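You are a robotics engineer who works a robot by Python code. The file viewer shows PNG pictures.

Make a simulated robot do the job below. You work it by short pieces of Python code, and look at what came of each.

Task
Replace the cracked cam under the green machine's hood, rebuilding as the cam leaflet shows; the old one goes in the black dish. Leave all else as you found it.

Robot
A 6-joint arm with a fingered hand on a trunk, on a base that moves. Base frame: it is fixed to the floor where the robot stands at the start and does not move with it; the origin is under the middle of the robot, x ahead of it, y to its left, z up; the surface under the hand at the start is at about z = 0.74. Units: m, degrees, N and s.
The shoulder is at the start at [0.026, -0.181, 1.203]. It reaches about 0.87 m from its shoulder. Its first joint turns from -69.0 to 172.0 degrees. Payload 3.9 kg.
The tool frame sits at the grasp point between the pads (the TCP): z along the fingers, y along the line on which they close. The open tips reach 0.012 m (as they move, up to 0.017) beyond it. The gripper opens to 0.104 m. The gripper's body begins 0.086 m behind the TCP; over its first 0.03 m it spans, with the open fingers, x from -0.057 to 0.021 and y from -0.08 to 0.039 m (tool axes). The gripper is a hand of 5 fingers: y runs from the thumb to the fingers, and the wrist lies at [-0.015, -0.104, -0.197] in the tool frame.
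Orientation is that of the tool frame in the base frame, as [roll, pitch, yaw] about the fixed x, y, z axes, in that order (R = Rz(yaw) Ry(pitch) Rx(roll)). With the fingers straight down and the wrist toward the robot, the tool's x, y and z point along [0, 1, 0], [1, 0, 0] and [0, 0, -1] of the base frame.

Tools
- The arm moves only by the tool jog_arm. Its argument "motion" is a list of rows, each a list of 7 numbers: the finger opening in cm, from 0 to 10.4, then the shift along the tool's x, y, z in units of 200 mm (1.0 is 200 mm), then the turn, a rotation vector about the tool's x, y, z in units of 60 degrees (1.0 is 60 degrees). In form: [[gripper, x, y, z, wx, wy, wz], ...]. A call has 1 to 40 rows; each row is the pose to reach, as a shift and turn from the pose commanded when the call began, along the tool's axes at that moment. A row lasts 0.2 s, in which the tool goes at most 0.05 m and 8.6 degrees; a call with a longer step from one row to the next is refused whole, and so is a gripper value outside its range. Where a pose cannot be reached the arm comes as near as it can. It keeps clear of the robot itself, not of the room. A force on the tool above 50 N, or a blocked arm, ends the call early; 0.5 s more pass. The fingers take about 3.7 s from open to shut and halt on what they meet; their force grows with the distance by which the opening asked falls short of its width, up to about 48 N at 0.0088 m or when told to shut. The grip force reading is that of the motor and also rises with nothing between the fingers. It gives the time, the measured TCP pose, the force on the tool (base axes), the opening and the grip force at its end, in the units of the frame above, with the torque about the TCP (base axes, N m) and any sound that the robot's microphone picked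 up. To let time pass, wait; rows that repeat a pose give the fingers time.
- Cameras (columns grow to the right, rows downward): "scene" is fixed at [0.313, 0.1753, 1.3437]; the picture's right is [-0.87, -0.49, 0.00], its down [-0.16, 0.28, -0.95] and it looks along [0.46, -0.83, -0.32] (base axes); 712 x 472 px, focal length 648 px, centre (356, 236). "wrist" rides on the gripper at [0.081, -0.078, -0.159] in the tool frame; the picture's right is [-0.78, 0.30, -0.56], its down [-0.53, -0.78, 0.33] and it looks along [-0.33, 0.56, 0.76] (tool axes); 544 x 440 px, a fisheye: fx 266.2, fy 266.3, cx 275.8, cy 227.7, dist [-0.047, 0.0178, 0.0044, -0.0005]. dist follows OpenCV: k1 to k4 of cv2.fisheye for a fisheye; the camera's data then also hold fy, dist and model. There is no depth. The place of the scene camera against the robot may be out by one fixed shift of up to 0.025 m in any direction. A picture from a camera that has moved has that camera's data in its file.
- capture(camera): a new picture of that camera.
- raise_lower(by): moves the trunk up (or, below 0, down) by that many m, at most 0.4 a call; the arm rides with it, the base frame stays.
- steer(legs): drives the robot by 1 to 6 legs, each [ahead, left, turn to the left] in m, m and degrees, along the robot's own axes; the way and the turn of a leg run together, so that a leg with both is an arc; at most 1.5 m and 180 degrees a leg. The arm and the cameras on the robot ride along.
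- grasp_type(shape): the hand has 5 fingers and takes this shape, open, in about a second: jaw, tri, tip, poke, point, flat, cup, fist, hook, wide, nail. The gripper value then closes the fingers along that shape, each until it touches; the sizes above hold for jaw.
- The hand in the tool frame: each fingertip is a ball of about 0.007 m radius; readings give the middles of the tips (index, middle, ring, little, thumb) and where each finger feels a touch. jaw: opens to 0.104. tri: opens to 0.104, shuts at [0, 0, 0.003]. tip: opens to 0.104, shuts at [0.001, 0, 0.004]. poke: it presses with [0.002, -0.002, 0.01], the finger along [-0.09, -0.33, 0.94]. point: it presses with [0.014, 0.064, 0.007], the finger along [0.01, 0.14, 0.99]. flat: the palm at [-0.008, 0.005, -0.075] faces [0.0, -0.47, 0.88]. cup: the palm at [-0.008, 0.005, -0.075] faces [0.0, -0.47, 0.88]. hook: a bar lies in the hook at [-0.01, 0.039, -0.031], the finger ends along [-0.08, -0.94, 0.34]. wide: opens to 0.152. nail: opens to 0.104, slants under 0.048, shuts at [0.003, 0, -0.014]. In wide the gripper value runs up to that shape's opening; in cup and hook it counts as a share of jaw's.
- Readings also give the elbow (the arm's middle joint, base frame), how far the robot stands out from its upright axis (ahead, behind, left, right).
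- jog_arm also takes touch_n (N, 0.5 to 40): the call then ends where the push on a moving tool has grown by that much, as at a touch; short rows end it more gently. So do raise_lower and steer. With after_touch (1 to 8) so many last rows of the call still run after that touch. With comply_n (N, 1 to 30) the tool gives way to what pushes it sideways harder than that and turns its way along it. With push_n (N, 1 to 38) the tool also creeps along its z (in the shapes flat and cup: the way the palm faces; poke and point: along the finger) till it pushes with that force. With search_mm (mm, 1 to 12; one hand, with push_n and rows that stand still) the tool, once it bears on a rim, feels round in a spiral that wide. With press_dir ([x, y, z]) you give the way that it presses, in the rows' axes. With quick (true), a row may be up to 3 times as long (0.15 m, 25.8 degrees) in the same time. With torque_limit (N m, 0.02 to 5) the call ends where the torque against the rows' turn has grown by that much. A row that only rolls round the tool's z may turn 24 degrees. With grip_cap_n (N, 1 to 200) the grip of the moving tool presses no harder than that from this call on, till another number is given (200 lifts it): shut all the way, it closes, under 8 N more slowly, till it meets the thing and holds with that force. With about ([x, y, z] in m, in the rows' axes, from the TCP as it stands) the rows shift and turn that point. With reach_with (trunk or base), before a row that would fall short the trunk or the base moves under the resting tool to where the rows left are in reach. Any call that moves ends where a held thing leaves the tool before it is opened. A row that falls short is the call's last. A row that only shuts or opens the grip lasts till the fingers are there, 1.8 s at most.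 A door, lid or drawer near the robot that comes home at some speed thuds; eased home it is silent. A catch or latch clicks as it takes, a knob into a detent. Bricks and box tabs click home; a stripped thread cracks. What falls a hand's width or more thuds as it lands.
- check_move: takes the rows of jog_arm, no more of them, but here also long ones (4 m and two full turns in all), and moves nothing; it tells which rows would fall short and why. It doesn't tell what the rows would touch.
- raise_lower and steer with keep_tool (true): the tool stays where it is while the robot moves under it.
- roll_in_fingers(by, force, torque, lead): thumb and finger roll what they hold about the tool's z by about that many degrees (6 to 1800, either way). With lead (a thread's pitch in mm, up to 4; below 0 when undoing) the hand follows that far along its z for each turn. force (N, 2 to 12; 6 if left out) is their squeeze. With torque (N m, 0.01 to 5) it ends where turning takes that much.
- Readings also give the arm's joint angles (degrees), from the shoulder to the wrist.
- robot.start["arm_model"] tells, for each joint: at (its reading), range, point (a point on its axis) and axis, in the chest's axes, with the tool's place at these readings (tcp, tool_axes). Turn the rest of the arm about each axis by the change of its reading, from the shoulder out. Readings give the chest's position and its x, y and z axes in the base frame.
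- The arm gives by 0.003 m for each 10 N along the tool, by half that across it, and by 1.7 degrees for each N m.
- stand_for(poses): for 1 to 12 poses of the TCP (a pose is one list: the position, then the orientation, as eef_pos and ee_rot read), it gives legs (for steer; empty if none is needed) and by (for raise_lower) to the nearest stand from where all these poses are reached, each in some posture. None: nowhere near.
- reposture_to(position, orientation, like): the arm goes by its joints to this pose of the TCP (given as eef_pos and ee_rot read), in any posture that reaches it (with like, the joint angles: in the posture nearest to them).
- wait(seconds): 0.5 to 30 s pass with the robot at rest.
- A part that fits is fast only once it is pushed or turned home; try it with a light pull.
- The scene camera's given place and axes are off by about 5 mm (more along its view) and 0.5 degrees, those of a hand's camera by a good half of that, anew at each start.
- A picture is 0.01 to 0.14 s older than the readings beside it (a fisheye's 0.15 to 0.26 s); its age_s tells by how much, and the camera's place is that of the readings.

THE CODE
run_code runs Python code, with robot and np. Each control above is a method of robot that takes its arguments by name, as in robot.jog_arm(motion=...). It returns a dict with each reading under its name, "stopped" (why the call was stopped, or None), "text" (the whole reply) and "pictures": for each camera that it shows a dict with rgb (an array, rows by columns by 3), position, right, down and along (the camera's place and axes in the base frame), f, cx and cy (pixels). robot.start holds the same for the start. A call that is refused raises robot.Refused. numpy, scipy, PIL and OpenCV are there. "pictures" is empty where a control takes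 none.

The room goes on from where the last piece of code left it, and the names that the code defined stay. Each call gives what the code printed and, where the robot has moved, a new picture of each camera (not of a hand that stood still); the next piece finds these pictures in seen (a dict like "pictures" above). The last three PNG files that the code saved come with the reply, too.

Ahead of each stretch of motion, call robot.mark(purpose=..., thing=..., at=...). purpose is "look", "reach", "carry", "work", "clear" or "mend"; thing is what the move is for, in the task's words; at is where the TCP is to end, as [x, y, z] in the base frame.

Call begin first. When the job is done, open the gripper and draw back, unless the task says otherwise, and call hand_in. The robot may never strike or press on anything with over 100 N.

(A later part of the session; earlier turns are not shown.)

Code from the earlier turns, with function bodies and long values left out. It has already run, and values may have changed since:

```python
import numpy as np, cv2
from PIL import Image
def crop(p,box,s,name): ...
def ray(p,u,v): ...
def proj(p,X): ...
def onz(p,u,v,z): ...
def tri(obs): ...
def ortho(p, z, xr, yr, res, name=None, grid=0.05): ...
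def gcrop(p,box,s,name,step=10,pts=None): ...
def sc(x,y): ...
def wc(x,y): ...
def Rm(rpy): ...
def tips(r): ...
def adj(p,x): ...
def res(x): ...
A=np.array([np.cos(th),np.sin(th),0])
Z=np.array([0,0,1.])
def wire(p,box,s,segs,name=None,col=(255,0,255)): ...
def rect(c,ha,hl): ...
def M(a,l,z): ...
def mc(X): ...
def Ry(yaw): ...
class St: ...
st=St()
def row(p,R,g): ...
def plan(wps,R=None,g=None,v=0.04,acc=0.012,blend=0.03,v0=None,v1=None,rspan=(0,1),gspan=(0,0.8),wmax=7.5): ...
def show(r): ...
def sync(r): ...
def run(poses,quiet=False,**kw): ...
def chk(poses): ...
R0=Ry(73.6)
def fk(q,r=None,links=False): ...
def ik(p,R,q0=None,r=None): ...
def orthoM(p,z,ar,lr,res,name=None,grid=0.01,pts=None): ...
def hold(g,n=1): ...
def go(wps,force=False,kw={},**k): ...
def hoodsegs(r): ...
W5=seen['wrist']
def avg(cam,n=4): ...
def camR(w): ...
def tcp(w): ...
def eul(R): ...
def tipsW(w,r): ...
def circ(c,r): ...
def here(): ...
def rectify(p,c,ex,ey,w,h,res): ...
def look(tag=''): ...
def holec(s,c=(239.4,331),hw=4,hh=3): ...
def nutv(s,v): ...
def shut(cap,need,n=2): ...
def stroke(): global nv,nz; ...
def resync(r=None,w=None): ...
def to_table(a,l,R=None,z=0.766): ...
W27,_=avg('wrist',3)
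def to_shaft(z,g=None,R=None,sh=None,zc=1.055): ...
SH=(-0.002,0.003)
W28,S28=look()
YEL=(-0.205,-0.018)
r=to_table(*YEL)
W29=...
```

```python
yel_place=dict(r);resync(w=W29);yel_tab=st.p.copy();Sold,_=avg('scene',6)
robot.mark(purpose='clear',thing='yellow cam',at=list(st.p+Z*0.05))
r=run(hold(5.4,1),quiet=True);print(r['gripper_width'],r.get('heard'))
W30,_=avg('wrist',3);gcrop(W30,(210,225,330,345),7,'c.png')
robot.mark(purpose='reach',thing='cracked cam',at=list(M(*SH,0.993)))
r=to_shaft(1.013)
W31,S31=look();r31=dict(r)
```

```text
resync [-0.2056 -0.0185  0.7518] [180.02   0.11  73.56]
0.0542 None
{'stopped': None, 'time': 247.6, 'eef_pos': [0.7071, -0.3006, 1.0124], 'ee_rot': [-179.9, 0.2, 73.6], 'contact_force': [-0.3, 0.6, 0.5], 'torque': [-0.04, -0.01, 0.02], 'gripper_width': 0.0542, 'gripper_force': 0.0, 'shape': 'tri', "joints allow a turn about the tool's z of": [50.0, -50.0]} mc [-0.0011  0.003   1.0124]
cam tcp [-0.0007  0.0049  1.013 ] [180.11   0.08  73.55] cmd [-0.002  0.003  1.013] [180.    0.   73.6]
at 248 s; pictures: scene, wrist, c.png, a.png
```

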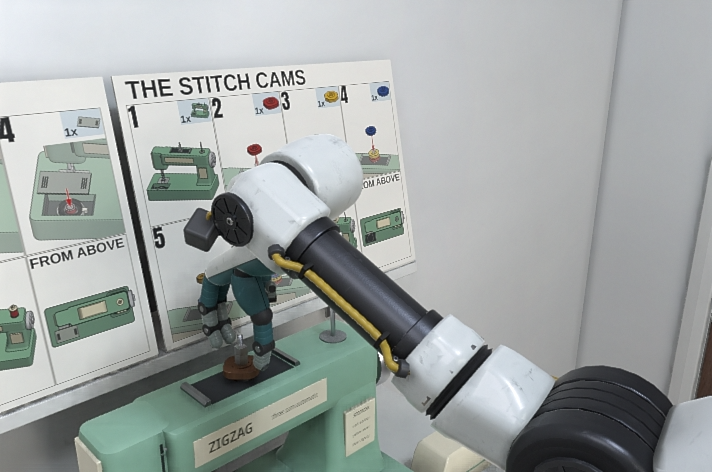

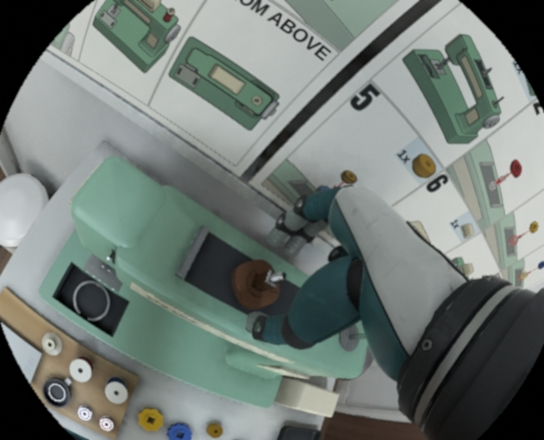

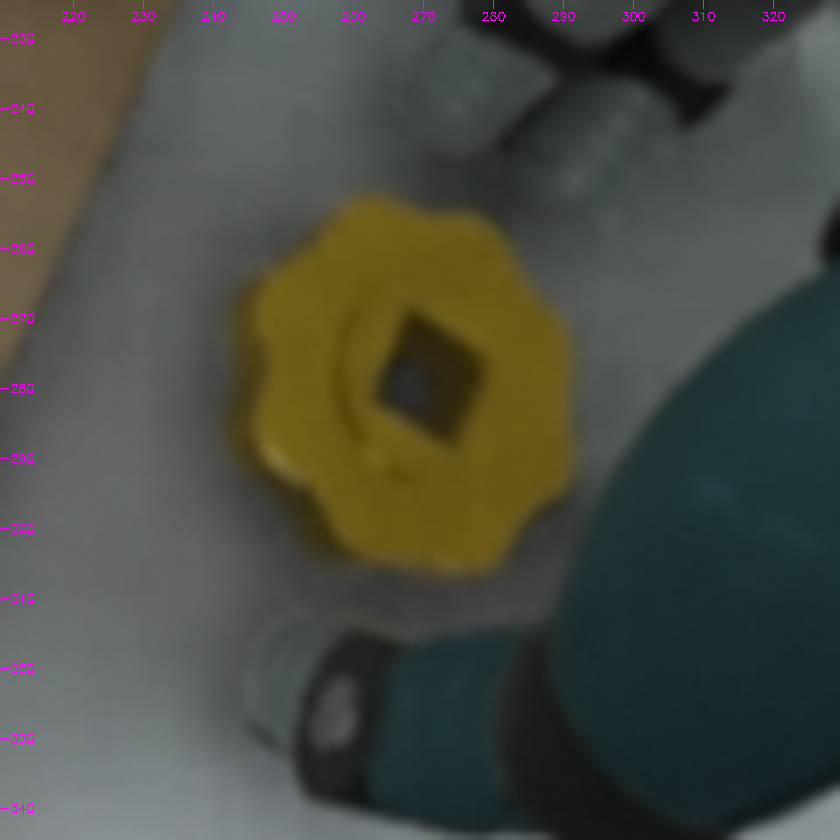

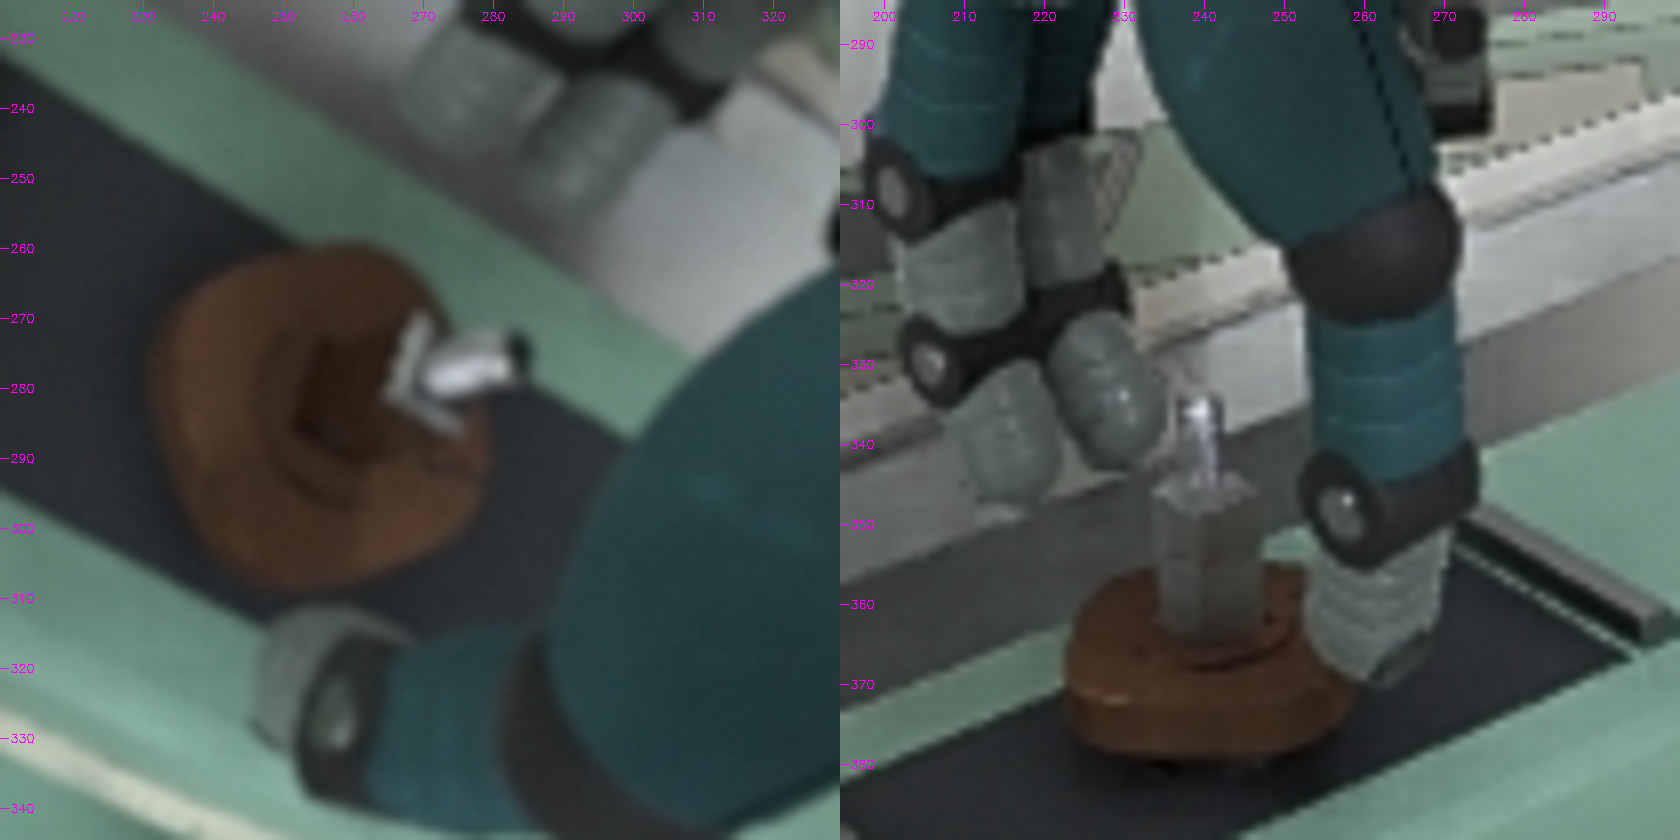

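```python
resync(w=W31);st.R=R0
r=run(plan([M(-0.002,0.0037,0.9935)],v=0.004,acc=0.002),touch_n=2.5)
if not r['stopped']:
    r=shut(10,7);show(r);print(r['fingertips'])
old_grasp=dict(r);old_cmd=st.p.copy();Wo,So=look()
import shutil;shutil.move('a.png','c.png')
if sum(t is not None for t in r.get('touch',[]))==3 and r['gripper_force']>5:
    robot.mark(purpose='carry',thing='cracked cam',at=list(M(-0.205,-0.31,0.757)))
    r=run(plan([st.p+A*0.0003+Z*0.002,st.p+A*0.0003+Z*0.062],v=0.005,acc=0.0015,v1=0.005),touch_n=7)
    Wo2,So2=look();old_up=dict(r)
orthoM(W5,0.762,(-0.30,-0.02),(-0.42,-0.15),0.0004,'d.png',grid=0.02)
```

```text
resync [-0.0009  0.0039  1.0127] [180.11   0.14  73.57]
{'stopped': None, 'time': 249.1, 'eef_pos': [0.7052, -0.3006, 0.9941], 'ee_rot': [-179.9, 0.2, 73.6], 'contact_force': [-0.3, -0.5, 0.1], 'torque': [0.03, 0.01, -0.02], 'gripper_width': 0.0542, 'gripper_force': 0.1, 'shape': 'tri', "joints allow a turn about the tool's z of": [50.0, -50.0]} mc [-0.0029  0.0024  0.9941]
{'stopped': None, 'time': 251.7, 'eef_pos': [0.7051, -0.3003, 0.9943], 'ee_rot': [-180.0, 0.2, 73.6], 'contact_force': [3.3, -1.5, 0.6], 'mean force': [0.66, -0.22, -0.1], 'torque': [-0.02, -0.02, 0.02], 'gripper_width': 0.0356, 'gripper_force': 9.7, 'shape': 'tri', 'touch': [[0.0053, 0.0215, 0.0037], [-0.0061, 0.02, 0.0043], None, None, [0.0012, -0.0203, 0.0032]], "joints allow a turn about the tool's z of": [50.0, -50.0]} mc [-0.0031  0.0027  0.9943]
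[[0.009, 0.0253, 0.004], [-0.0089, 0.0243, 0.0045], [-0.0251, -0.0059, -0.065], [-0.0369, -0.007, -0.07], [0.0002, -0.0256, 0.0026]]
cam tcp [-0.0033  0.002   0.9948] [180.08   0.21  73.56] cmd [-0.002   0.0037  0.9935] [180.    0.   73.6]
{'stopped': None, 'time': 254.8, 'eef_pos': [0.7037, -0.2989, 1.0573], 'ee_rot': [-180.0, 0.2, 73.6], 'contact_force': [0.1, 0.8, 0.2], 'torque': [0.01, 0.0, -0.01], 'gripper_width': 0.0347, 'gripper_force': 10.0, 'shape': 'tri', 'touch': [[0.007, 0.0209, 0.0033], [-0.0064, 0.0201, 0.0048], None, None, [0.0015, -0.021, 0.0031]], "joints allow a turn about the tool's z of": [50.0, -50.0]} mc [-0.0048  0.0036  1.0573]
cam tcp [-0.0037  0.0032  1.057 ] [179.98   0.08  73.53] cmd [-0.0017  0.0037  1.0555] [180.    0.   73.6]
at 255 s; pictures: scene, wrist, c.png, a.png, d.png
```

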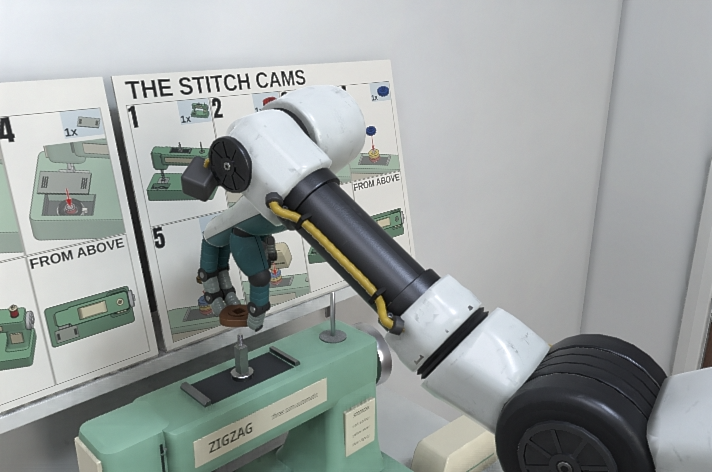

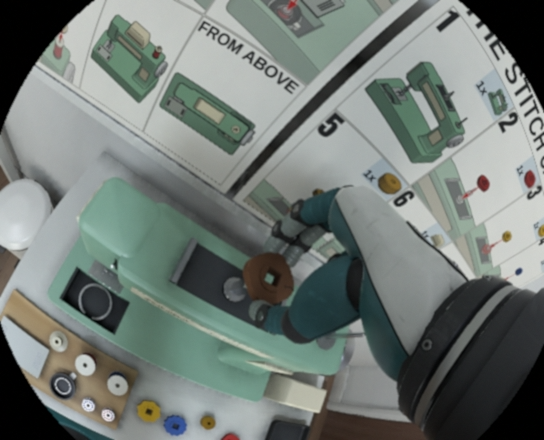

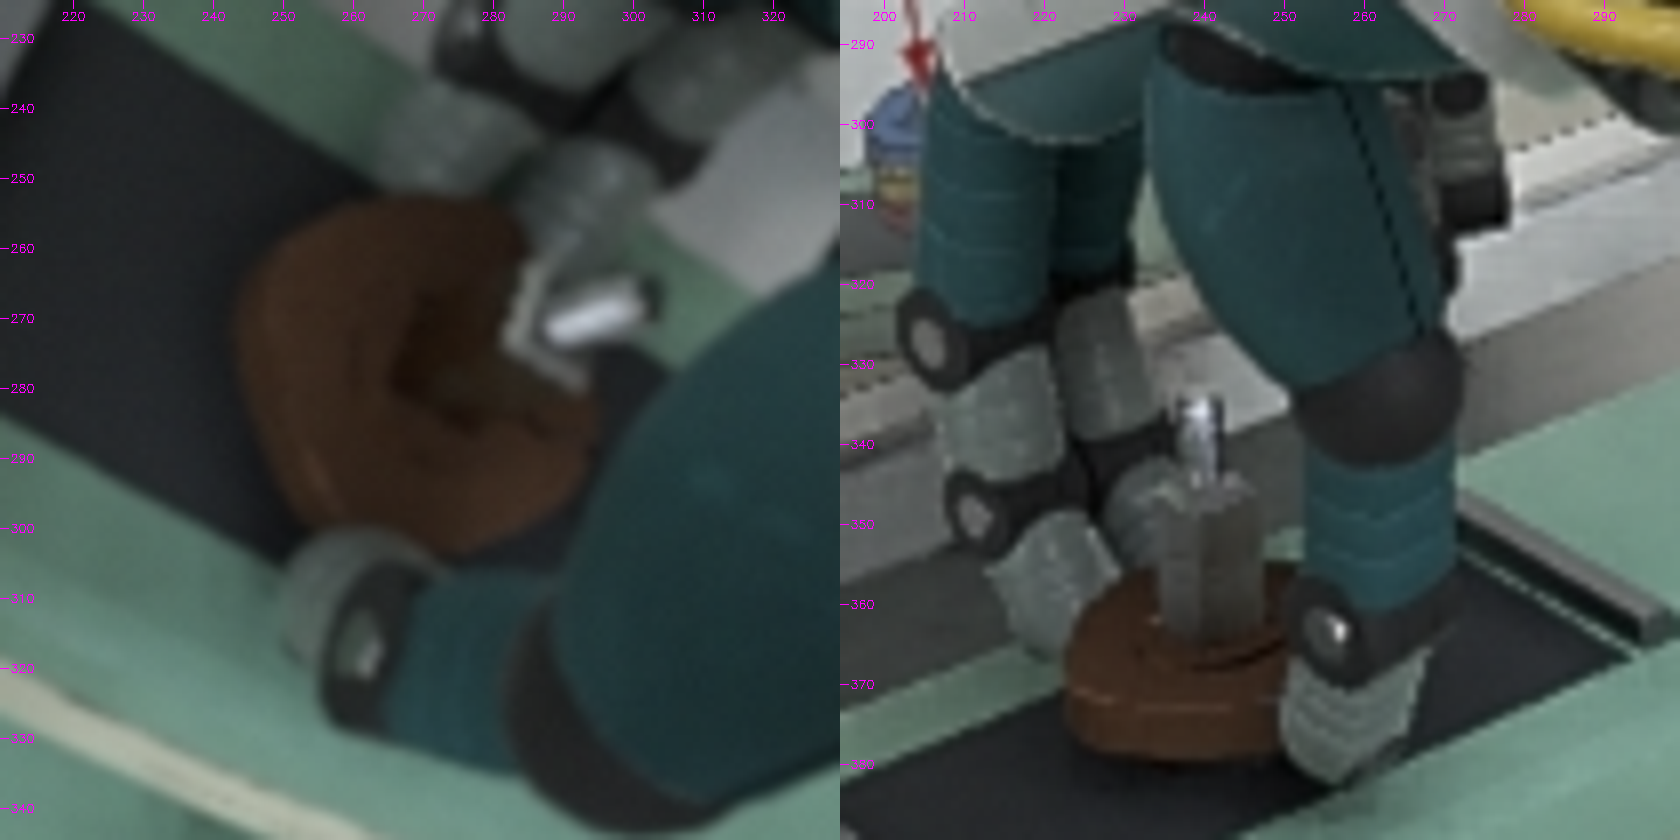

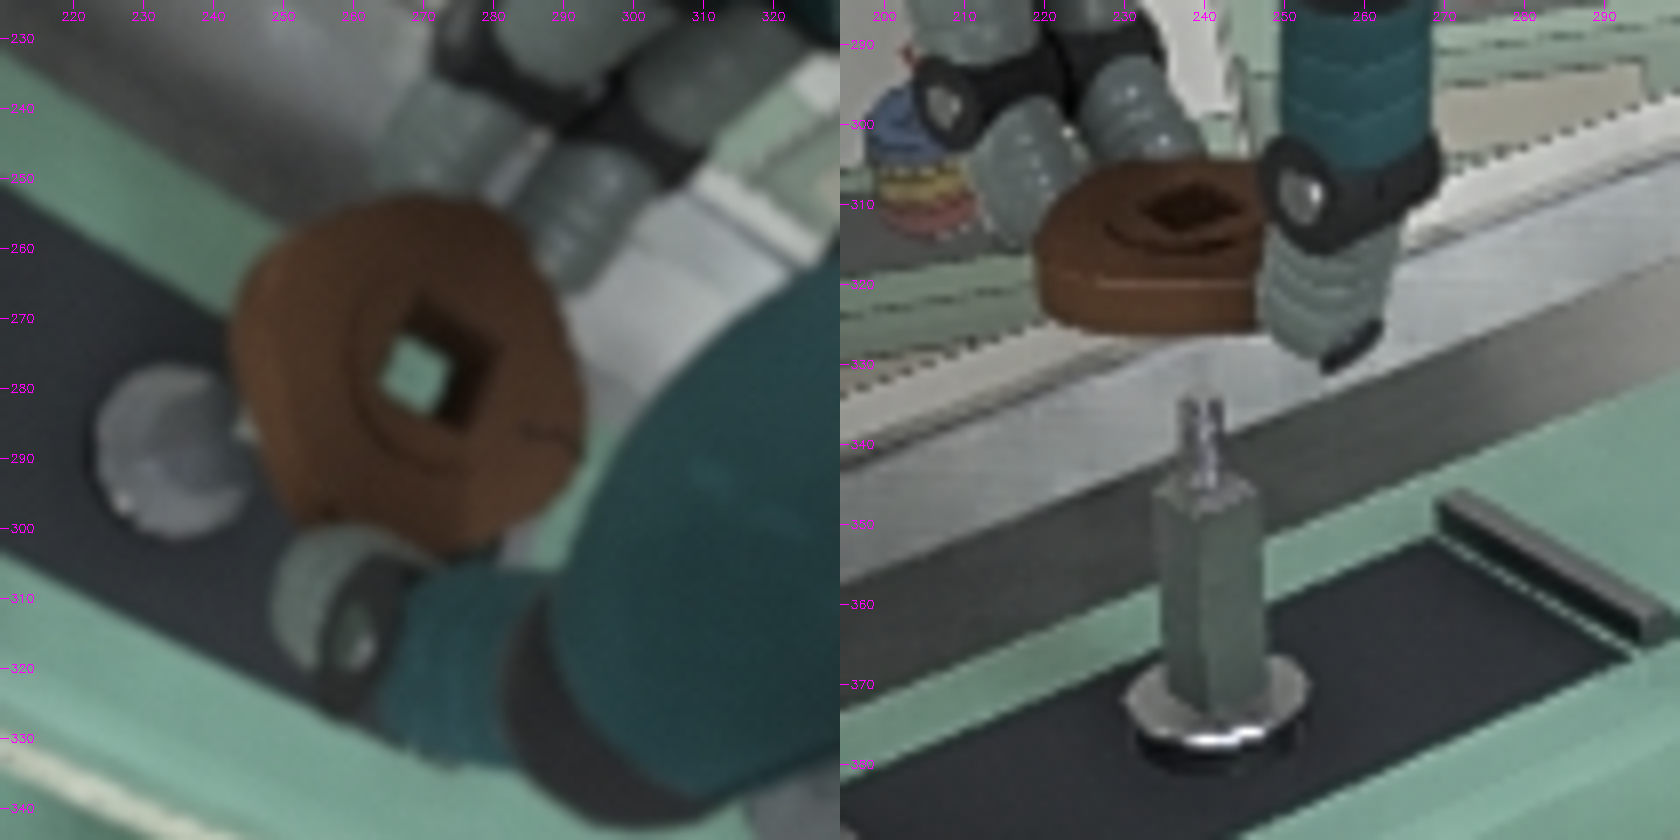

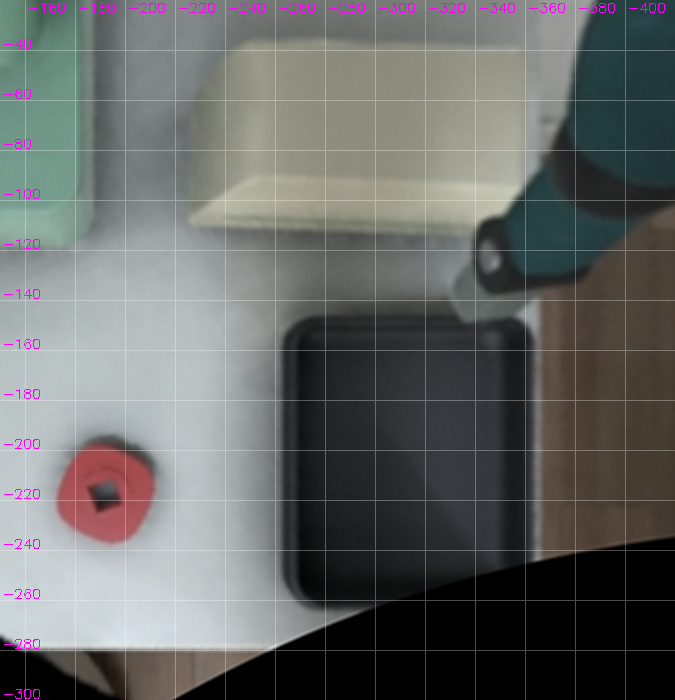

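```python
a,l=-0.207,-0.312
r=go([M(-0.10,-0.08,1.057),M(a,l,0.93),M(a,l,0.778)],R=R0,blend=[0.06,0.09])
if r and not r['stopped']:
    W32=here()
    r=run(plan([M(a,l,0.748)],v=0.003,acc=0.003),touch_n=2)
```

```text
would fall short: row 10, 11, 12, 13, 14, 15, 16, 17 (row 10: the arm can't take that pose from this posture; short by 0.005 m and 0.0 degrees; another posture of the arm reaches the last pose; with reach_with the robot looks for a place from which the rows are in reach)
fingertips at the last pose, as now bent (base frame): [[0.446, -0.544, 0.775], [0.44, -0.561, 0.775], [0.407, -0.568, 0.845], [0.403, -0.579, 0.849], [0.394, -0.538, 0.776]] 17
at 255 s; pictures: scene, wrist
```

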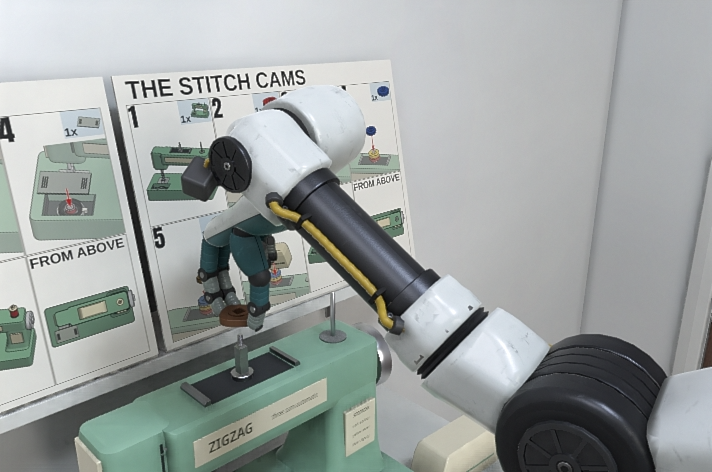

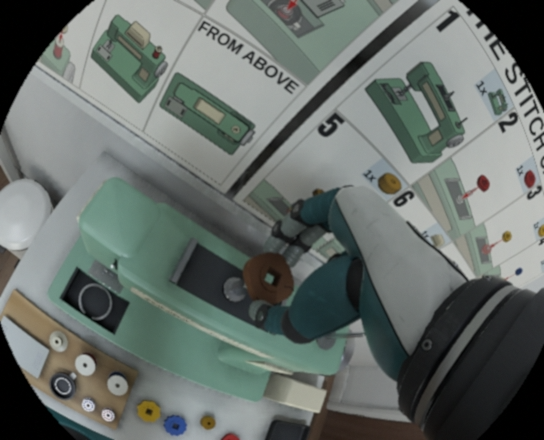

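```python
for wp,yaw in(([M(-0.12,-0.07,1.055),M(-0.19,-0.2,0.87),M(a,l,0.83),M(a,l,0.778)],73.6),([M(-0.10,-0.08,1.057),M(a,l,0.93),M(a,l,0.778)],58),([M(-0.11,-0.08,1.057),M(a,l,0.85),M(a,l,0.778)],73.6),([M(-0.11,-0.08,1.057),M(a,l,0.85),M(a,l,0.778)],85)):
    ps=plan(wp,R=Ry(yaw),blend=0.06);print(yaw,len(ps),robot.check_move(motion=[row(*q) for q in ps])['text'].split('\n')[0])
    q=None
    for p_,R_,g_ in ps[5::2]:
        q,e=ik(p_,R_,q);print('  ',mc(p_).round(3),q.round(0),round(e,3))
```

```text
73.6 16 every row is in reach
   [-0.136 -0.101  1.011] [  41.   22.   -0.  105.   13. -106.   16.] 0.0
   [-0.159 -0.143  0.951] [ 26.  34.  -0. 111.  23. -96.  24.] 0.0
   [-0.182 -0.188  0.892] [  9.  47.  -0. 112.  31. -79.  32.] 0.0
   [-0.198 -0.251  0.852] [ -8.  64.  -0. 108.  39. -56.  40.] 0.0
   [-0.207 -0.31   0.813] [-18.  71.   0. 100.  44. -40.  40.] 0.0
   [-0.207 -0.312  0.778] [-11.  60.   0.  95.  41. -44.  30.] 0.0
58 17 would fall short: row 11, 12, 13, 14, 15, 16 (row 11: the arm can't take that pose from this posture; short by 0.034 m and 1.0 degrees; another posture of the arm reaches the last pose; with reach_with the robot looks for a place from which the rows are in reach)
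   [-0.121 -0.125  1.032] [  45.   24.    0.  101.   12. -107.   18.] 0.0
   [-0.149 -0.187  0.999] [ 31.  41.  -0. 108.  27. -99.  29.] 0.0
   [-0.178 -0.248  0.965] [  5.  71.   0. 113.  45. -74.  50.] 0.0
   [-0.202 -0.301  0.919] [ -9.  82.   0. 108.  49. -64.  56.] 0.136
   [-0.207 -0.312  0.846] [-25.  81.  -0. 105.  36. -45.  69.] 0.022
   [-0.207 -0.312  0.789] [-10.  57.   0.  98.  28. -54.  49.] 0.0
73.6 16 would fall short: row 12, 13, 14 (row 12: the arm can't take that pose from this posture; short by 0.035 m and 0.0 degrees; another posture of the arm reaches the last pose; with reach_with the robot looks for a place from which the rows are in reach)
   [-0.126 -0.119  1.022] [  43.   25.    0.  103.   16. -106.   16.] 0.0
   [-0.149 -0.173  0.974] [ 28.  41.   0. 108.  30. -94.  25.] 0.0
   [-0.172 -0.228  0.925] [  8.  60.   0. 110.  42. -73.  35.] 0.0
   [-0.195 -0.282  0.876] [-19.  83.  -0. 106.  48. -44.  50.] 0.036
   [-0.207 -0.312  0.813] [-45.  95.   0.  96.  24. -16.  84.] 0.0
   [-0.207 -0.312  0.778] [ -61.  119.   -0.   74. -110.   -5.  244.] 0.0
85 16 would fall short: row 11, 12, 13, 14 (row 11: the arm can't take that pose from this posture; short by 0.008 m and 0.0 degrees; another posture of the arm reaches the last pose; with reach_with the robot looks for a place from which the rows are in reach)
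   [-0.126 -0.119  1.022] [  42.   27.   -0.  103.   20. -105.   14.] 0.0
   [-0.149 -0.173  0.974] [ 27.  44.  -0. 108.  36. -92.  21.] 0.0
   [-0.172 -0.228  0.925] [  6.  64.  -0. 109.  49. -67.  28.] 0.0
   [-0.195 -0.282  0.876] [-18.  84.   0. 104.  59. -40.  34.] 0.052
   [-0.207 -0.312  0.813] [-44.  95.   0.  95.  38.  -9.  62.] 0.0
   [-0.207 -0.312  0.778] [-60. 119.   0.  91. 138.  11. -15.] 0.0
at 255 s; pictures: scene, wrist
```

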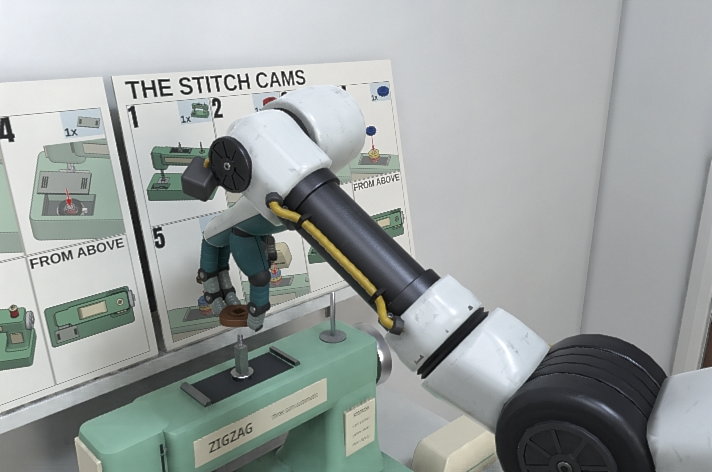

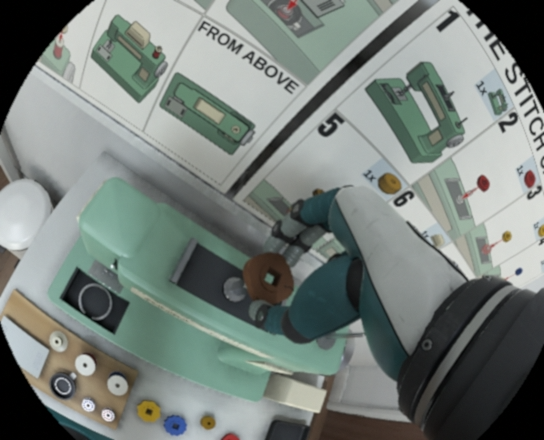

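```python
r=go([M(-0.12,-0.07,1.055),M(-0.178,-0.19,0.86),M(-0.204,l,0.805),M(a,l,0.776)],R=R0,blend=[0.06,0.06,0.03],v=0.036)
if r and not r['stopped']:
    W32=here()
    r=run(plan([M(a,l,0.748)],v=0.0025,acc=0.0025),touch_n=2)
```

```text
{'stopped': None, 'time': 259.4, 'eef_pos': [0.4207, -0.5448, 0.7782], 'ee_rot': [-180.0, 0.1, 73.6], 'contact_force': [-0.2, 0.8, 0.5], 'torque': [0.05, 0.01, -0.01], 'gripper_width': 0.0347, 'gripper_force': 9.8, 'shape': 'tri', 'touch': [[0.007, 0.021, 0.004], [-0.0058, 0.0201, 0.0041], None, None, [0.0013, -0.0204, 0.0032]], "joints allow a turn about the tool's z of": [150.0, -90.0]} mc [-0.2069 -0.3122  0.7782]
cam tcp [-0.2072 -0.3114  0.778 ] [180.06   0.    73.51] cmd [-0.207 -0.312  0.776] [180.    0.   73.6]
{'stopped': "stopped in row 11: the force on the tool changed by as much as was asked; the commanded pose now lies on the row's line, as far along as the tool got", 'time': 262.2, 'eef_pos': [0.4192, -0.5458, 0.7557], 'ee_rot': [-179.9, 0.1, 73.6], 'contact_force': [-0.9, 0.8, -0.3], 'torque': [0.01, 0.01, -0.03], 'gripper_width': 0.0351, 'gripper_force': 9.2, 'shape': 'tri', 'touch': [[0.006, 0.0213, 0.0043], [-0.0059, 0.0196, 0.0036], None, None, [0.0013, -0.0208, 0.0036]], "joints allow a turn about the tool's z of": [150.0, -80.0], 'stopped in row 11': "the force on the tool changed by as much as was asked; the commanded pose now lies on the row's line, as far along as the tool got"} mc [-0.208  -0.3135  0.7557]
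at 262 s; pictures: scene, wrist
```

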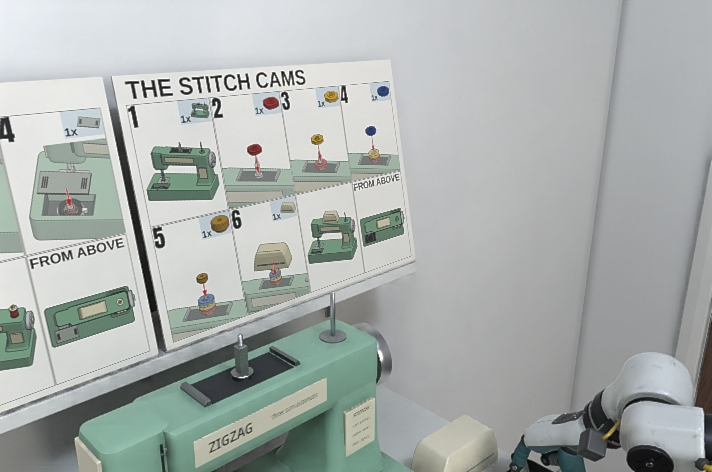

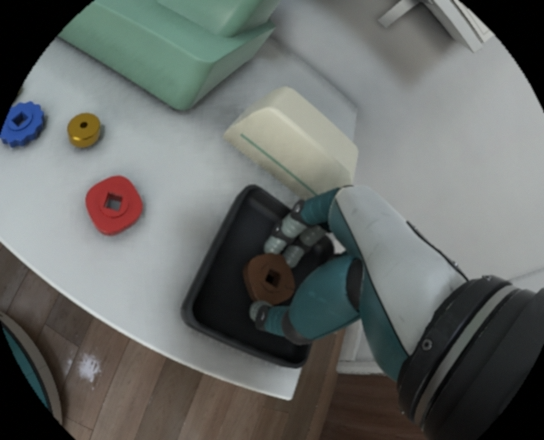

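```python
W33=here();resync(w=W33);Sbare,_=avg('scene',6)
robot.mark(purpose='clear',thing='cracked cam',at=list(st.p+Z*0.04))
r=run(hold(4.9,1),quiet=True);print(r['gripper_width'],r.get('heard'),r['contact_force'])
for w,uv in((W30,(271,278.5)),(W27,(270.7,278))):
    p,R=tcp(w);print(R.T@(onz(w,*uv,p[2]-0.0003)-p))
orthoM(W33,0.7515,(-0.255,-0.185),(-0.225,-0.155),0.0001,'c.png')
RED=(-0.2195,-0.1895);Rr=Ry(94.1)
robot.mark(purpose='reach',thing='new red cam',at=list(M(*RED,0.752)))
r=go([st.p+Z*0.042,M(*RED,0.797),M(*RED,0.769)],R=Rr,g=5.4,blend=0.02,v=0.025,rspan=(0.2,0.9),gspan=(0.25,1))
W34,_=avg('wrist',3);r34=dict(r)
def orthoT(w,zt,name=None,half=0.032,res=0.0001,grid=0.005):
    # view in the tool frame: up = +y, left = +x, plane at tool z = zt
    p,R=tcp(w);g_=np.arange(half,-half,-res);Yg,Xg=np.meshgrid(g_,g_,indexing='ij')
    uv=proj(w,p+np.stack([Xg.ravel(),Yg.ravel(),np.full(Xg.size,zt)],-1)@R.T).astype(np.float32)
    im=cv2.remap(w['rgb'],uv[:,0].reshape(Xg.shape),uv[:,1].reshape(Xg.shape),cv2.INTER_CUBIC)
    im=np.ascontiguousarray(np.clip(im*1.7,0,255).astype(np.uint8));ov=im.copy()
    for t in np.arange(-0.03,0.031,grid):
        k=int(round((half-t)/res));c=(255,255,255) if abs(t)>1e-6 else (0,255,0)
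        cv2.line(ov,(0,k),(im.shape[1],k),c,1);cv2.line(ov,(k,0),(k,im.shape[1]),c,1)
    im=cv2.addWeighted(im,0.75,ov,0.25,0)
    if name: Image.fromarray(im).save(name)
    return im
zt=(tcp(W34)[0][2]+r['eef_pos'][2])/2-0.7515;print(zt)
Image.fromarray(np.hstack([orthoT(W34,zt),orthoT(W30,0.0003)])).save('a.png')
```

```text
cam tcp [-0.2075 -0.3135  0.7564] [180.14   0.06  73.48] cmd [-0.208  -0.3135  0.7557] [180.1   0.1  73.6]
resync [-0.2078 -0.3135  0.756 ] [180.12   0.08  73.54]
0.0495 None [0.2, -0.1, 0.5]
[ 0.0004 -0.0021  0.0003]
[ 0.0007 -0.0019  0.0003]
{'stopped': None, 'time': 265.8, 'eef_pos': [0.4425, -0.4214, 0.7683], 'ee_rot': [179.9, -0.1, 94.2], 'contact_force': [0.4, 0.3, -0.1], 'torque': [0.03, 0.01, -0.01], 'gripper_width': 0.0533, 'gripper_force': 0.1, 'shape': 'tri', "joints allow a turn about the tool's z of": [130.0, -100.0]} mc [-0.2208 -0.1876  0.7683]
0.016778364467081697
at 266 s; pictures: scene, wrist, c.png, a.png
```

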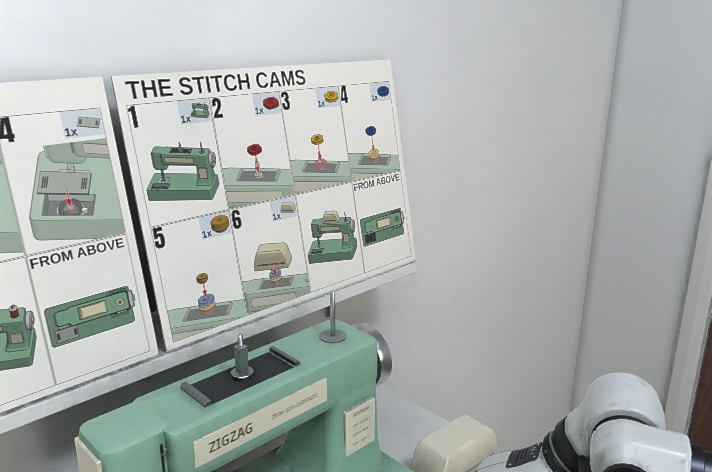

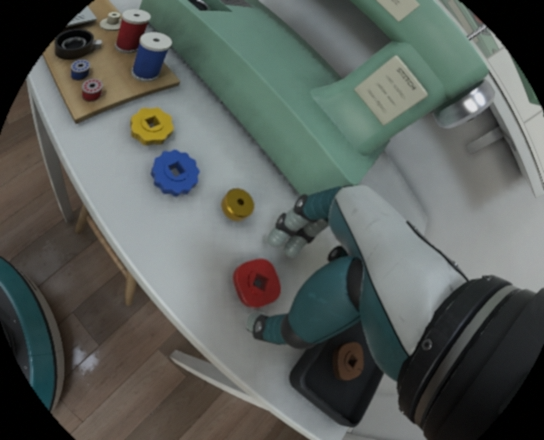

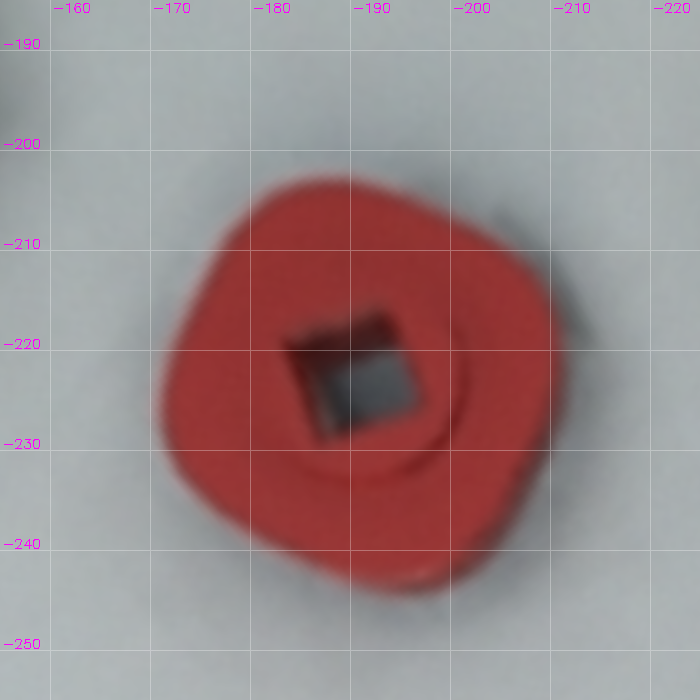

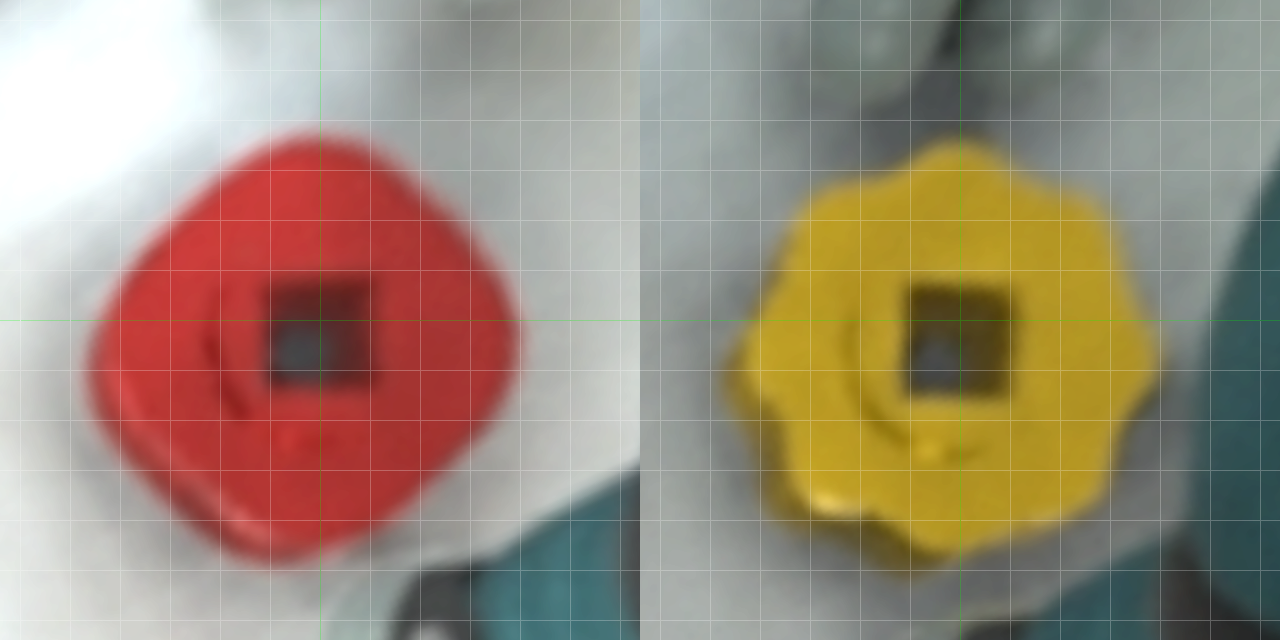

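```python
def pick_table(dx,dy,R,cap=10):
    c=st.p+st.R@np.array([dx,dy,0]);c1=c.copy();c1[2]=st.p[2]-0.008;c[2]=0.746
    ps=plan([c1],R=R,v=0.004,acc=0.004);n=int((c1[2]-c[2])/0.002)
    ps+=[(c1+(c-c1)*(i+1)/n,R,st.g) for i in range(n)]
    r=run(ps,touch_n=2,quiet=True);print(r['stopped'],mc(r['eef_pos']),r['contact_force']);st.R=R
    w0=here()
    r=run([(st.p-Z*0.0008,st.R,st.g)]+[(st.p-Z*0.0008,st.R,0)]*3,grip_cap_n=cap)
    if r['gripper_force']<cap*0.6: r=shut(cap,cap*0.6);show(r)
    print(r['fingertips'])
    return r,w0
r,W35=pick_table(0,0.0006,Ry(95.0))
W36,_=avg('wrist',3)
Image.fromarray(np.hstack([orthoT(W35,0.0003),orthoT(W36,0.0003)])).save('a.png')
```

```text
stopped in row 9: the force on the tool changed by as much as was asked; the commanded pose now lies on the row's line, as far along as the tool got [-0.2204 -0.1895  0.7528] [-0.1, -0.2, -0.1]
cam tcp [-0.2196 -0.1891  0.752 ] [179.87  -0.26  95.31] cmd [-0.2204 -0.1895  0.7528] [180.   0.  95.]
{'stopped': None, 'time': 270.4, 'eef_pos': [0.4425, -0.4229, 0.7525], 'ee_rot': [179.9, -0.3, 95.3], 'contact_force': [-0.8, 0.7, 1.3], 'mean force': [-0.17, -0.19, 1.6], 'torque': [0.02, 0.05, -0.04], 'gripper_width': 0.0343, 'gripper_force': 10.2, 'shape': 'tri', 'touch': [[0.0076, 0.0199, 0.0038], [-0.0059, 0.0169, 0.0029], None, None, [0.0011, -0.0231, 0.0046]], "joints allow a turn about the tool's z of": [140.0, -110.0]} mc [-0.2204 -0.1891  0.7525]
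[[0.009, 0.024, 0.0044], [-0.0079, 0.0212, 0.0035], [-0.0253, -0.0072, -0.0638], [-0.0371, -0.0082, -0.0692], [0.001, -0.0272, 0.0031]]
at 270 s; pictures: scene, wrist, a.png
```

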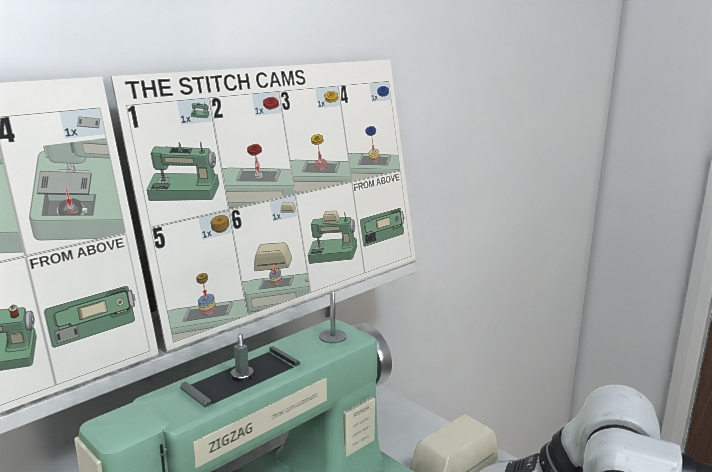

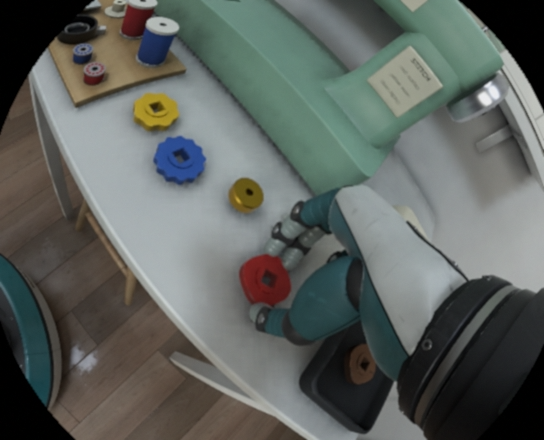

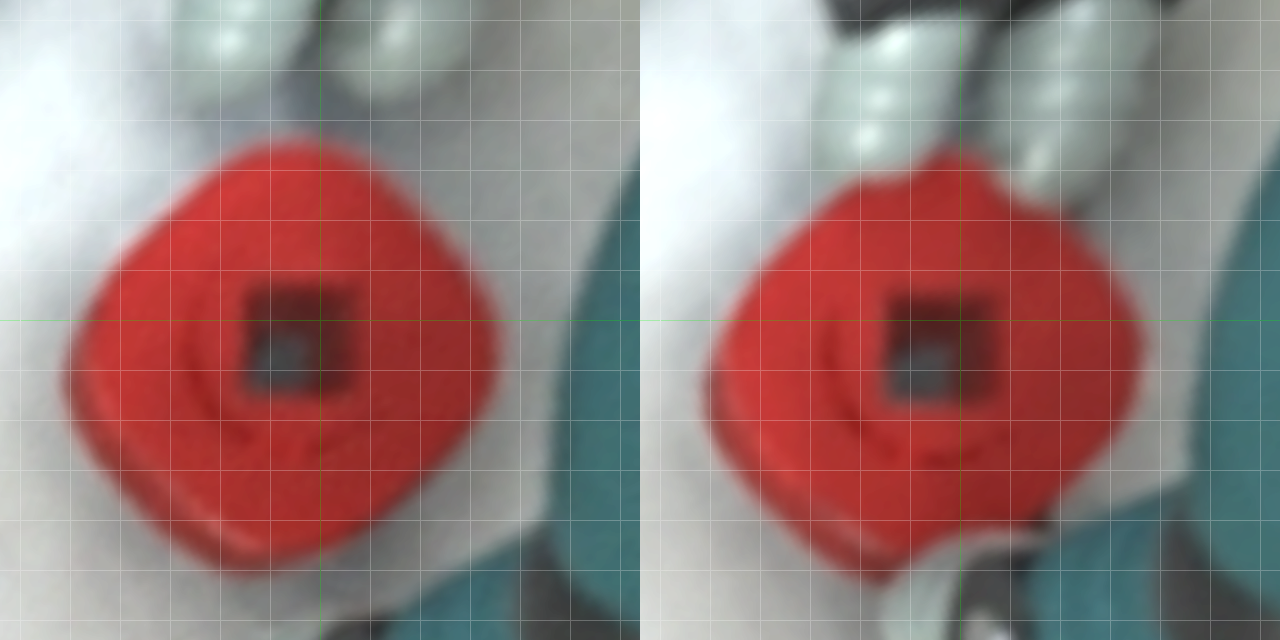

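```python
robot.mark(purpose='carry',thing='new red cam',at=list(M(*SH,0.996)))
r=run(plan([st.p+Z*0.016],v=0.006,acc=0.002,v1=0.006));print(r['fingertips'])
W37,_=avg('wrist',3)
Image.fromarray(np.hstack([orthoT(W36,0.0003),orthoT(W37,0.0003)])).save('a.png')
```

```text
{'stopped': None, 'time': 271.6, 'eef_pos': [0.4423, -0.4226, 0.7665], 'ee_rot': [179.9, -0.3, 95.3], 'contact_force': [-0.6, -0.4, 0.5], 'torque': [-0.03, 0.03, 0.01], 'gripper_width': 0.0343, 'gripper_force': 10.2, 'shape': 'tri', 'touch': [[0.0081, 0.0189, 0.004], [-0.0065, 0.0167, 0.0028], None, None, [0.001, -0.0217, 0.0041]], "joints allow a turn about the tool's z of": [130.0, -100.0]} mc [-0.2207 -0.1888  0.7665]
[[0.009, 0.024, 0.0044], [-0.0079, 0.0212, 0.0035], [-0.0247, -0.0044, -0.0651], [-0.0367, -0.0057, -0.0708], [0.001, -0.0272, 0.0031]]
at 272 s; pictures: scene, wrist, a.png
```

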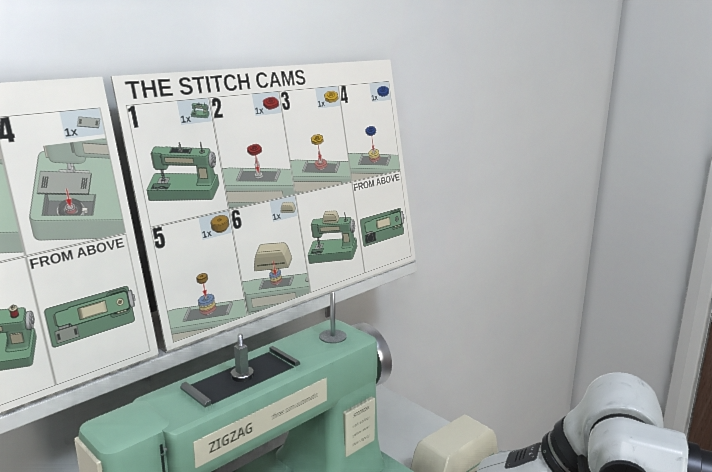

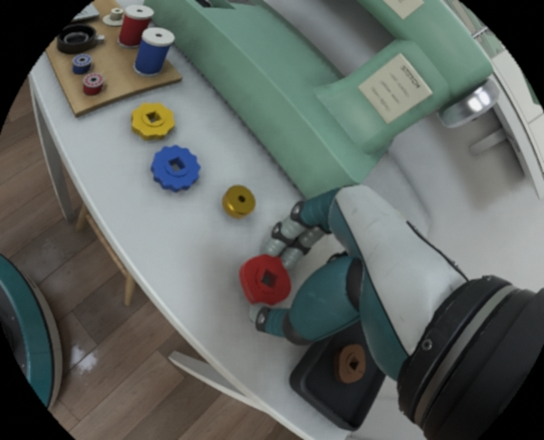

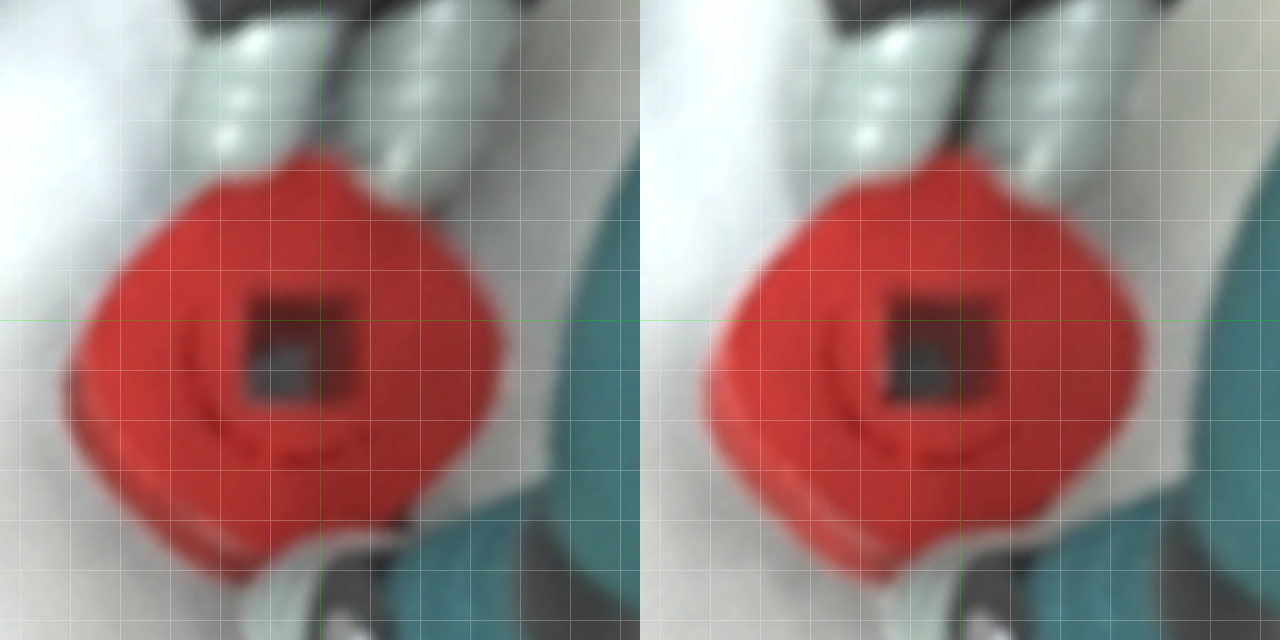

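```python
resync(w=W37)
a,l,_=mc(st.p)
r=go([M(a+0.015,l+0.015,0.86),M(-0.125,-0.075,1.058),M(-0.0022,0.0011,1.058),M(-0.0022,0.0011,1.048)],R=R0,blend=[0.06,0.05,0.01],rspan=(0.1,0.85),v=0.036)
W38,S38=look();r38=dict(r)
Image.fromarray(np.hstack([orthoT(W38,0.0003),orthoT(Wo2,-0.0013)])).save('c.png')
```

```text
resync [-0.2211 -0.1886  0.7658] [179.91  -0.27  95.23]
{'stopped': None, 'time': 276.0, 'eef_pos': [0.7079, -0.302, 1.049], 'ee_rot': [-180.0, 0.2, 73.7], 'contact_force': [-0.5, 0.0, -0.2], 'torque': [0.0, -0.03, -0.02], 'gripper_width': 0.0343, 'gripper_force': 10.8, 'shape': 'tri', 'touch': [[0.0084, 0.0188, 0.0034], [-0.0052, 0.0172, 0.0034], None, None, [0.001, -0.022, 0.0031]], "joints allow a turn about the tool's z of": [50.0, -50.0]} mc [0.0001 0.0019 1.049 ]
cam tcp [-0.0013  0.0012  1.0481] [179.86   0.27  73.64] cmd [-0.0022  0.0011  1.048 ] [180.    0.   73.6]
at 276 s; pictures: scene, wrist, a.png, c.png
```

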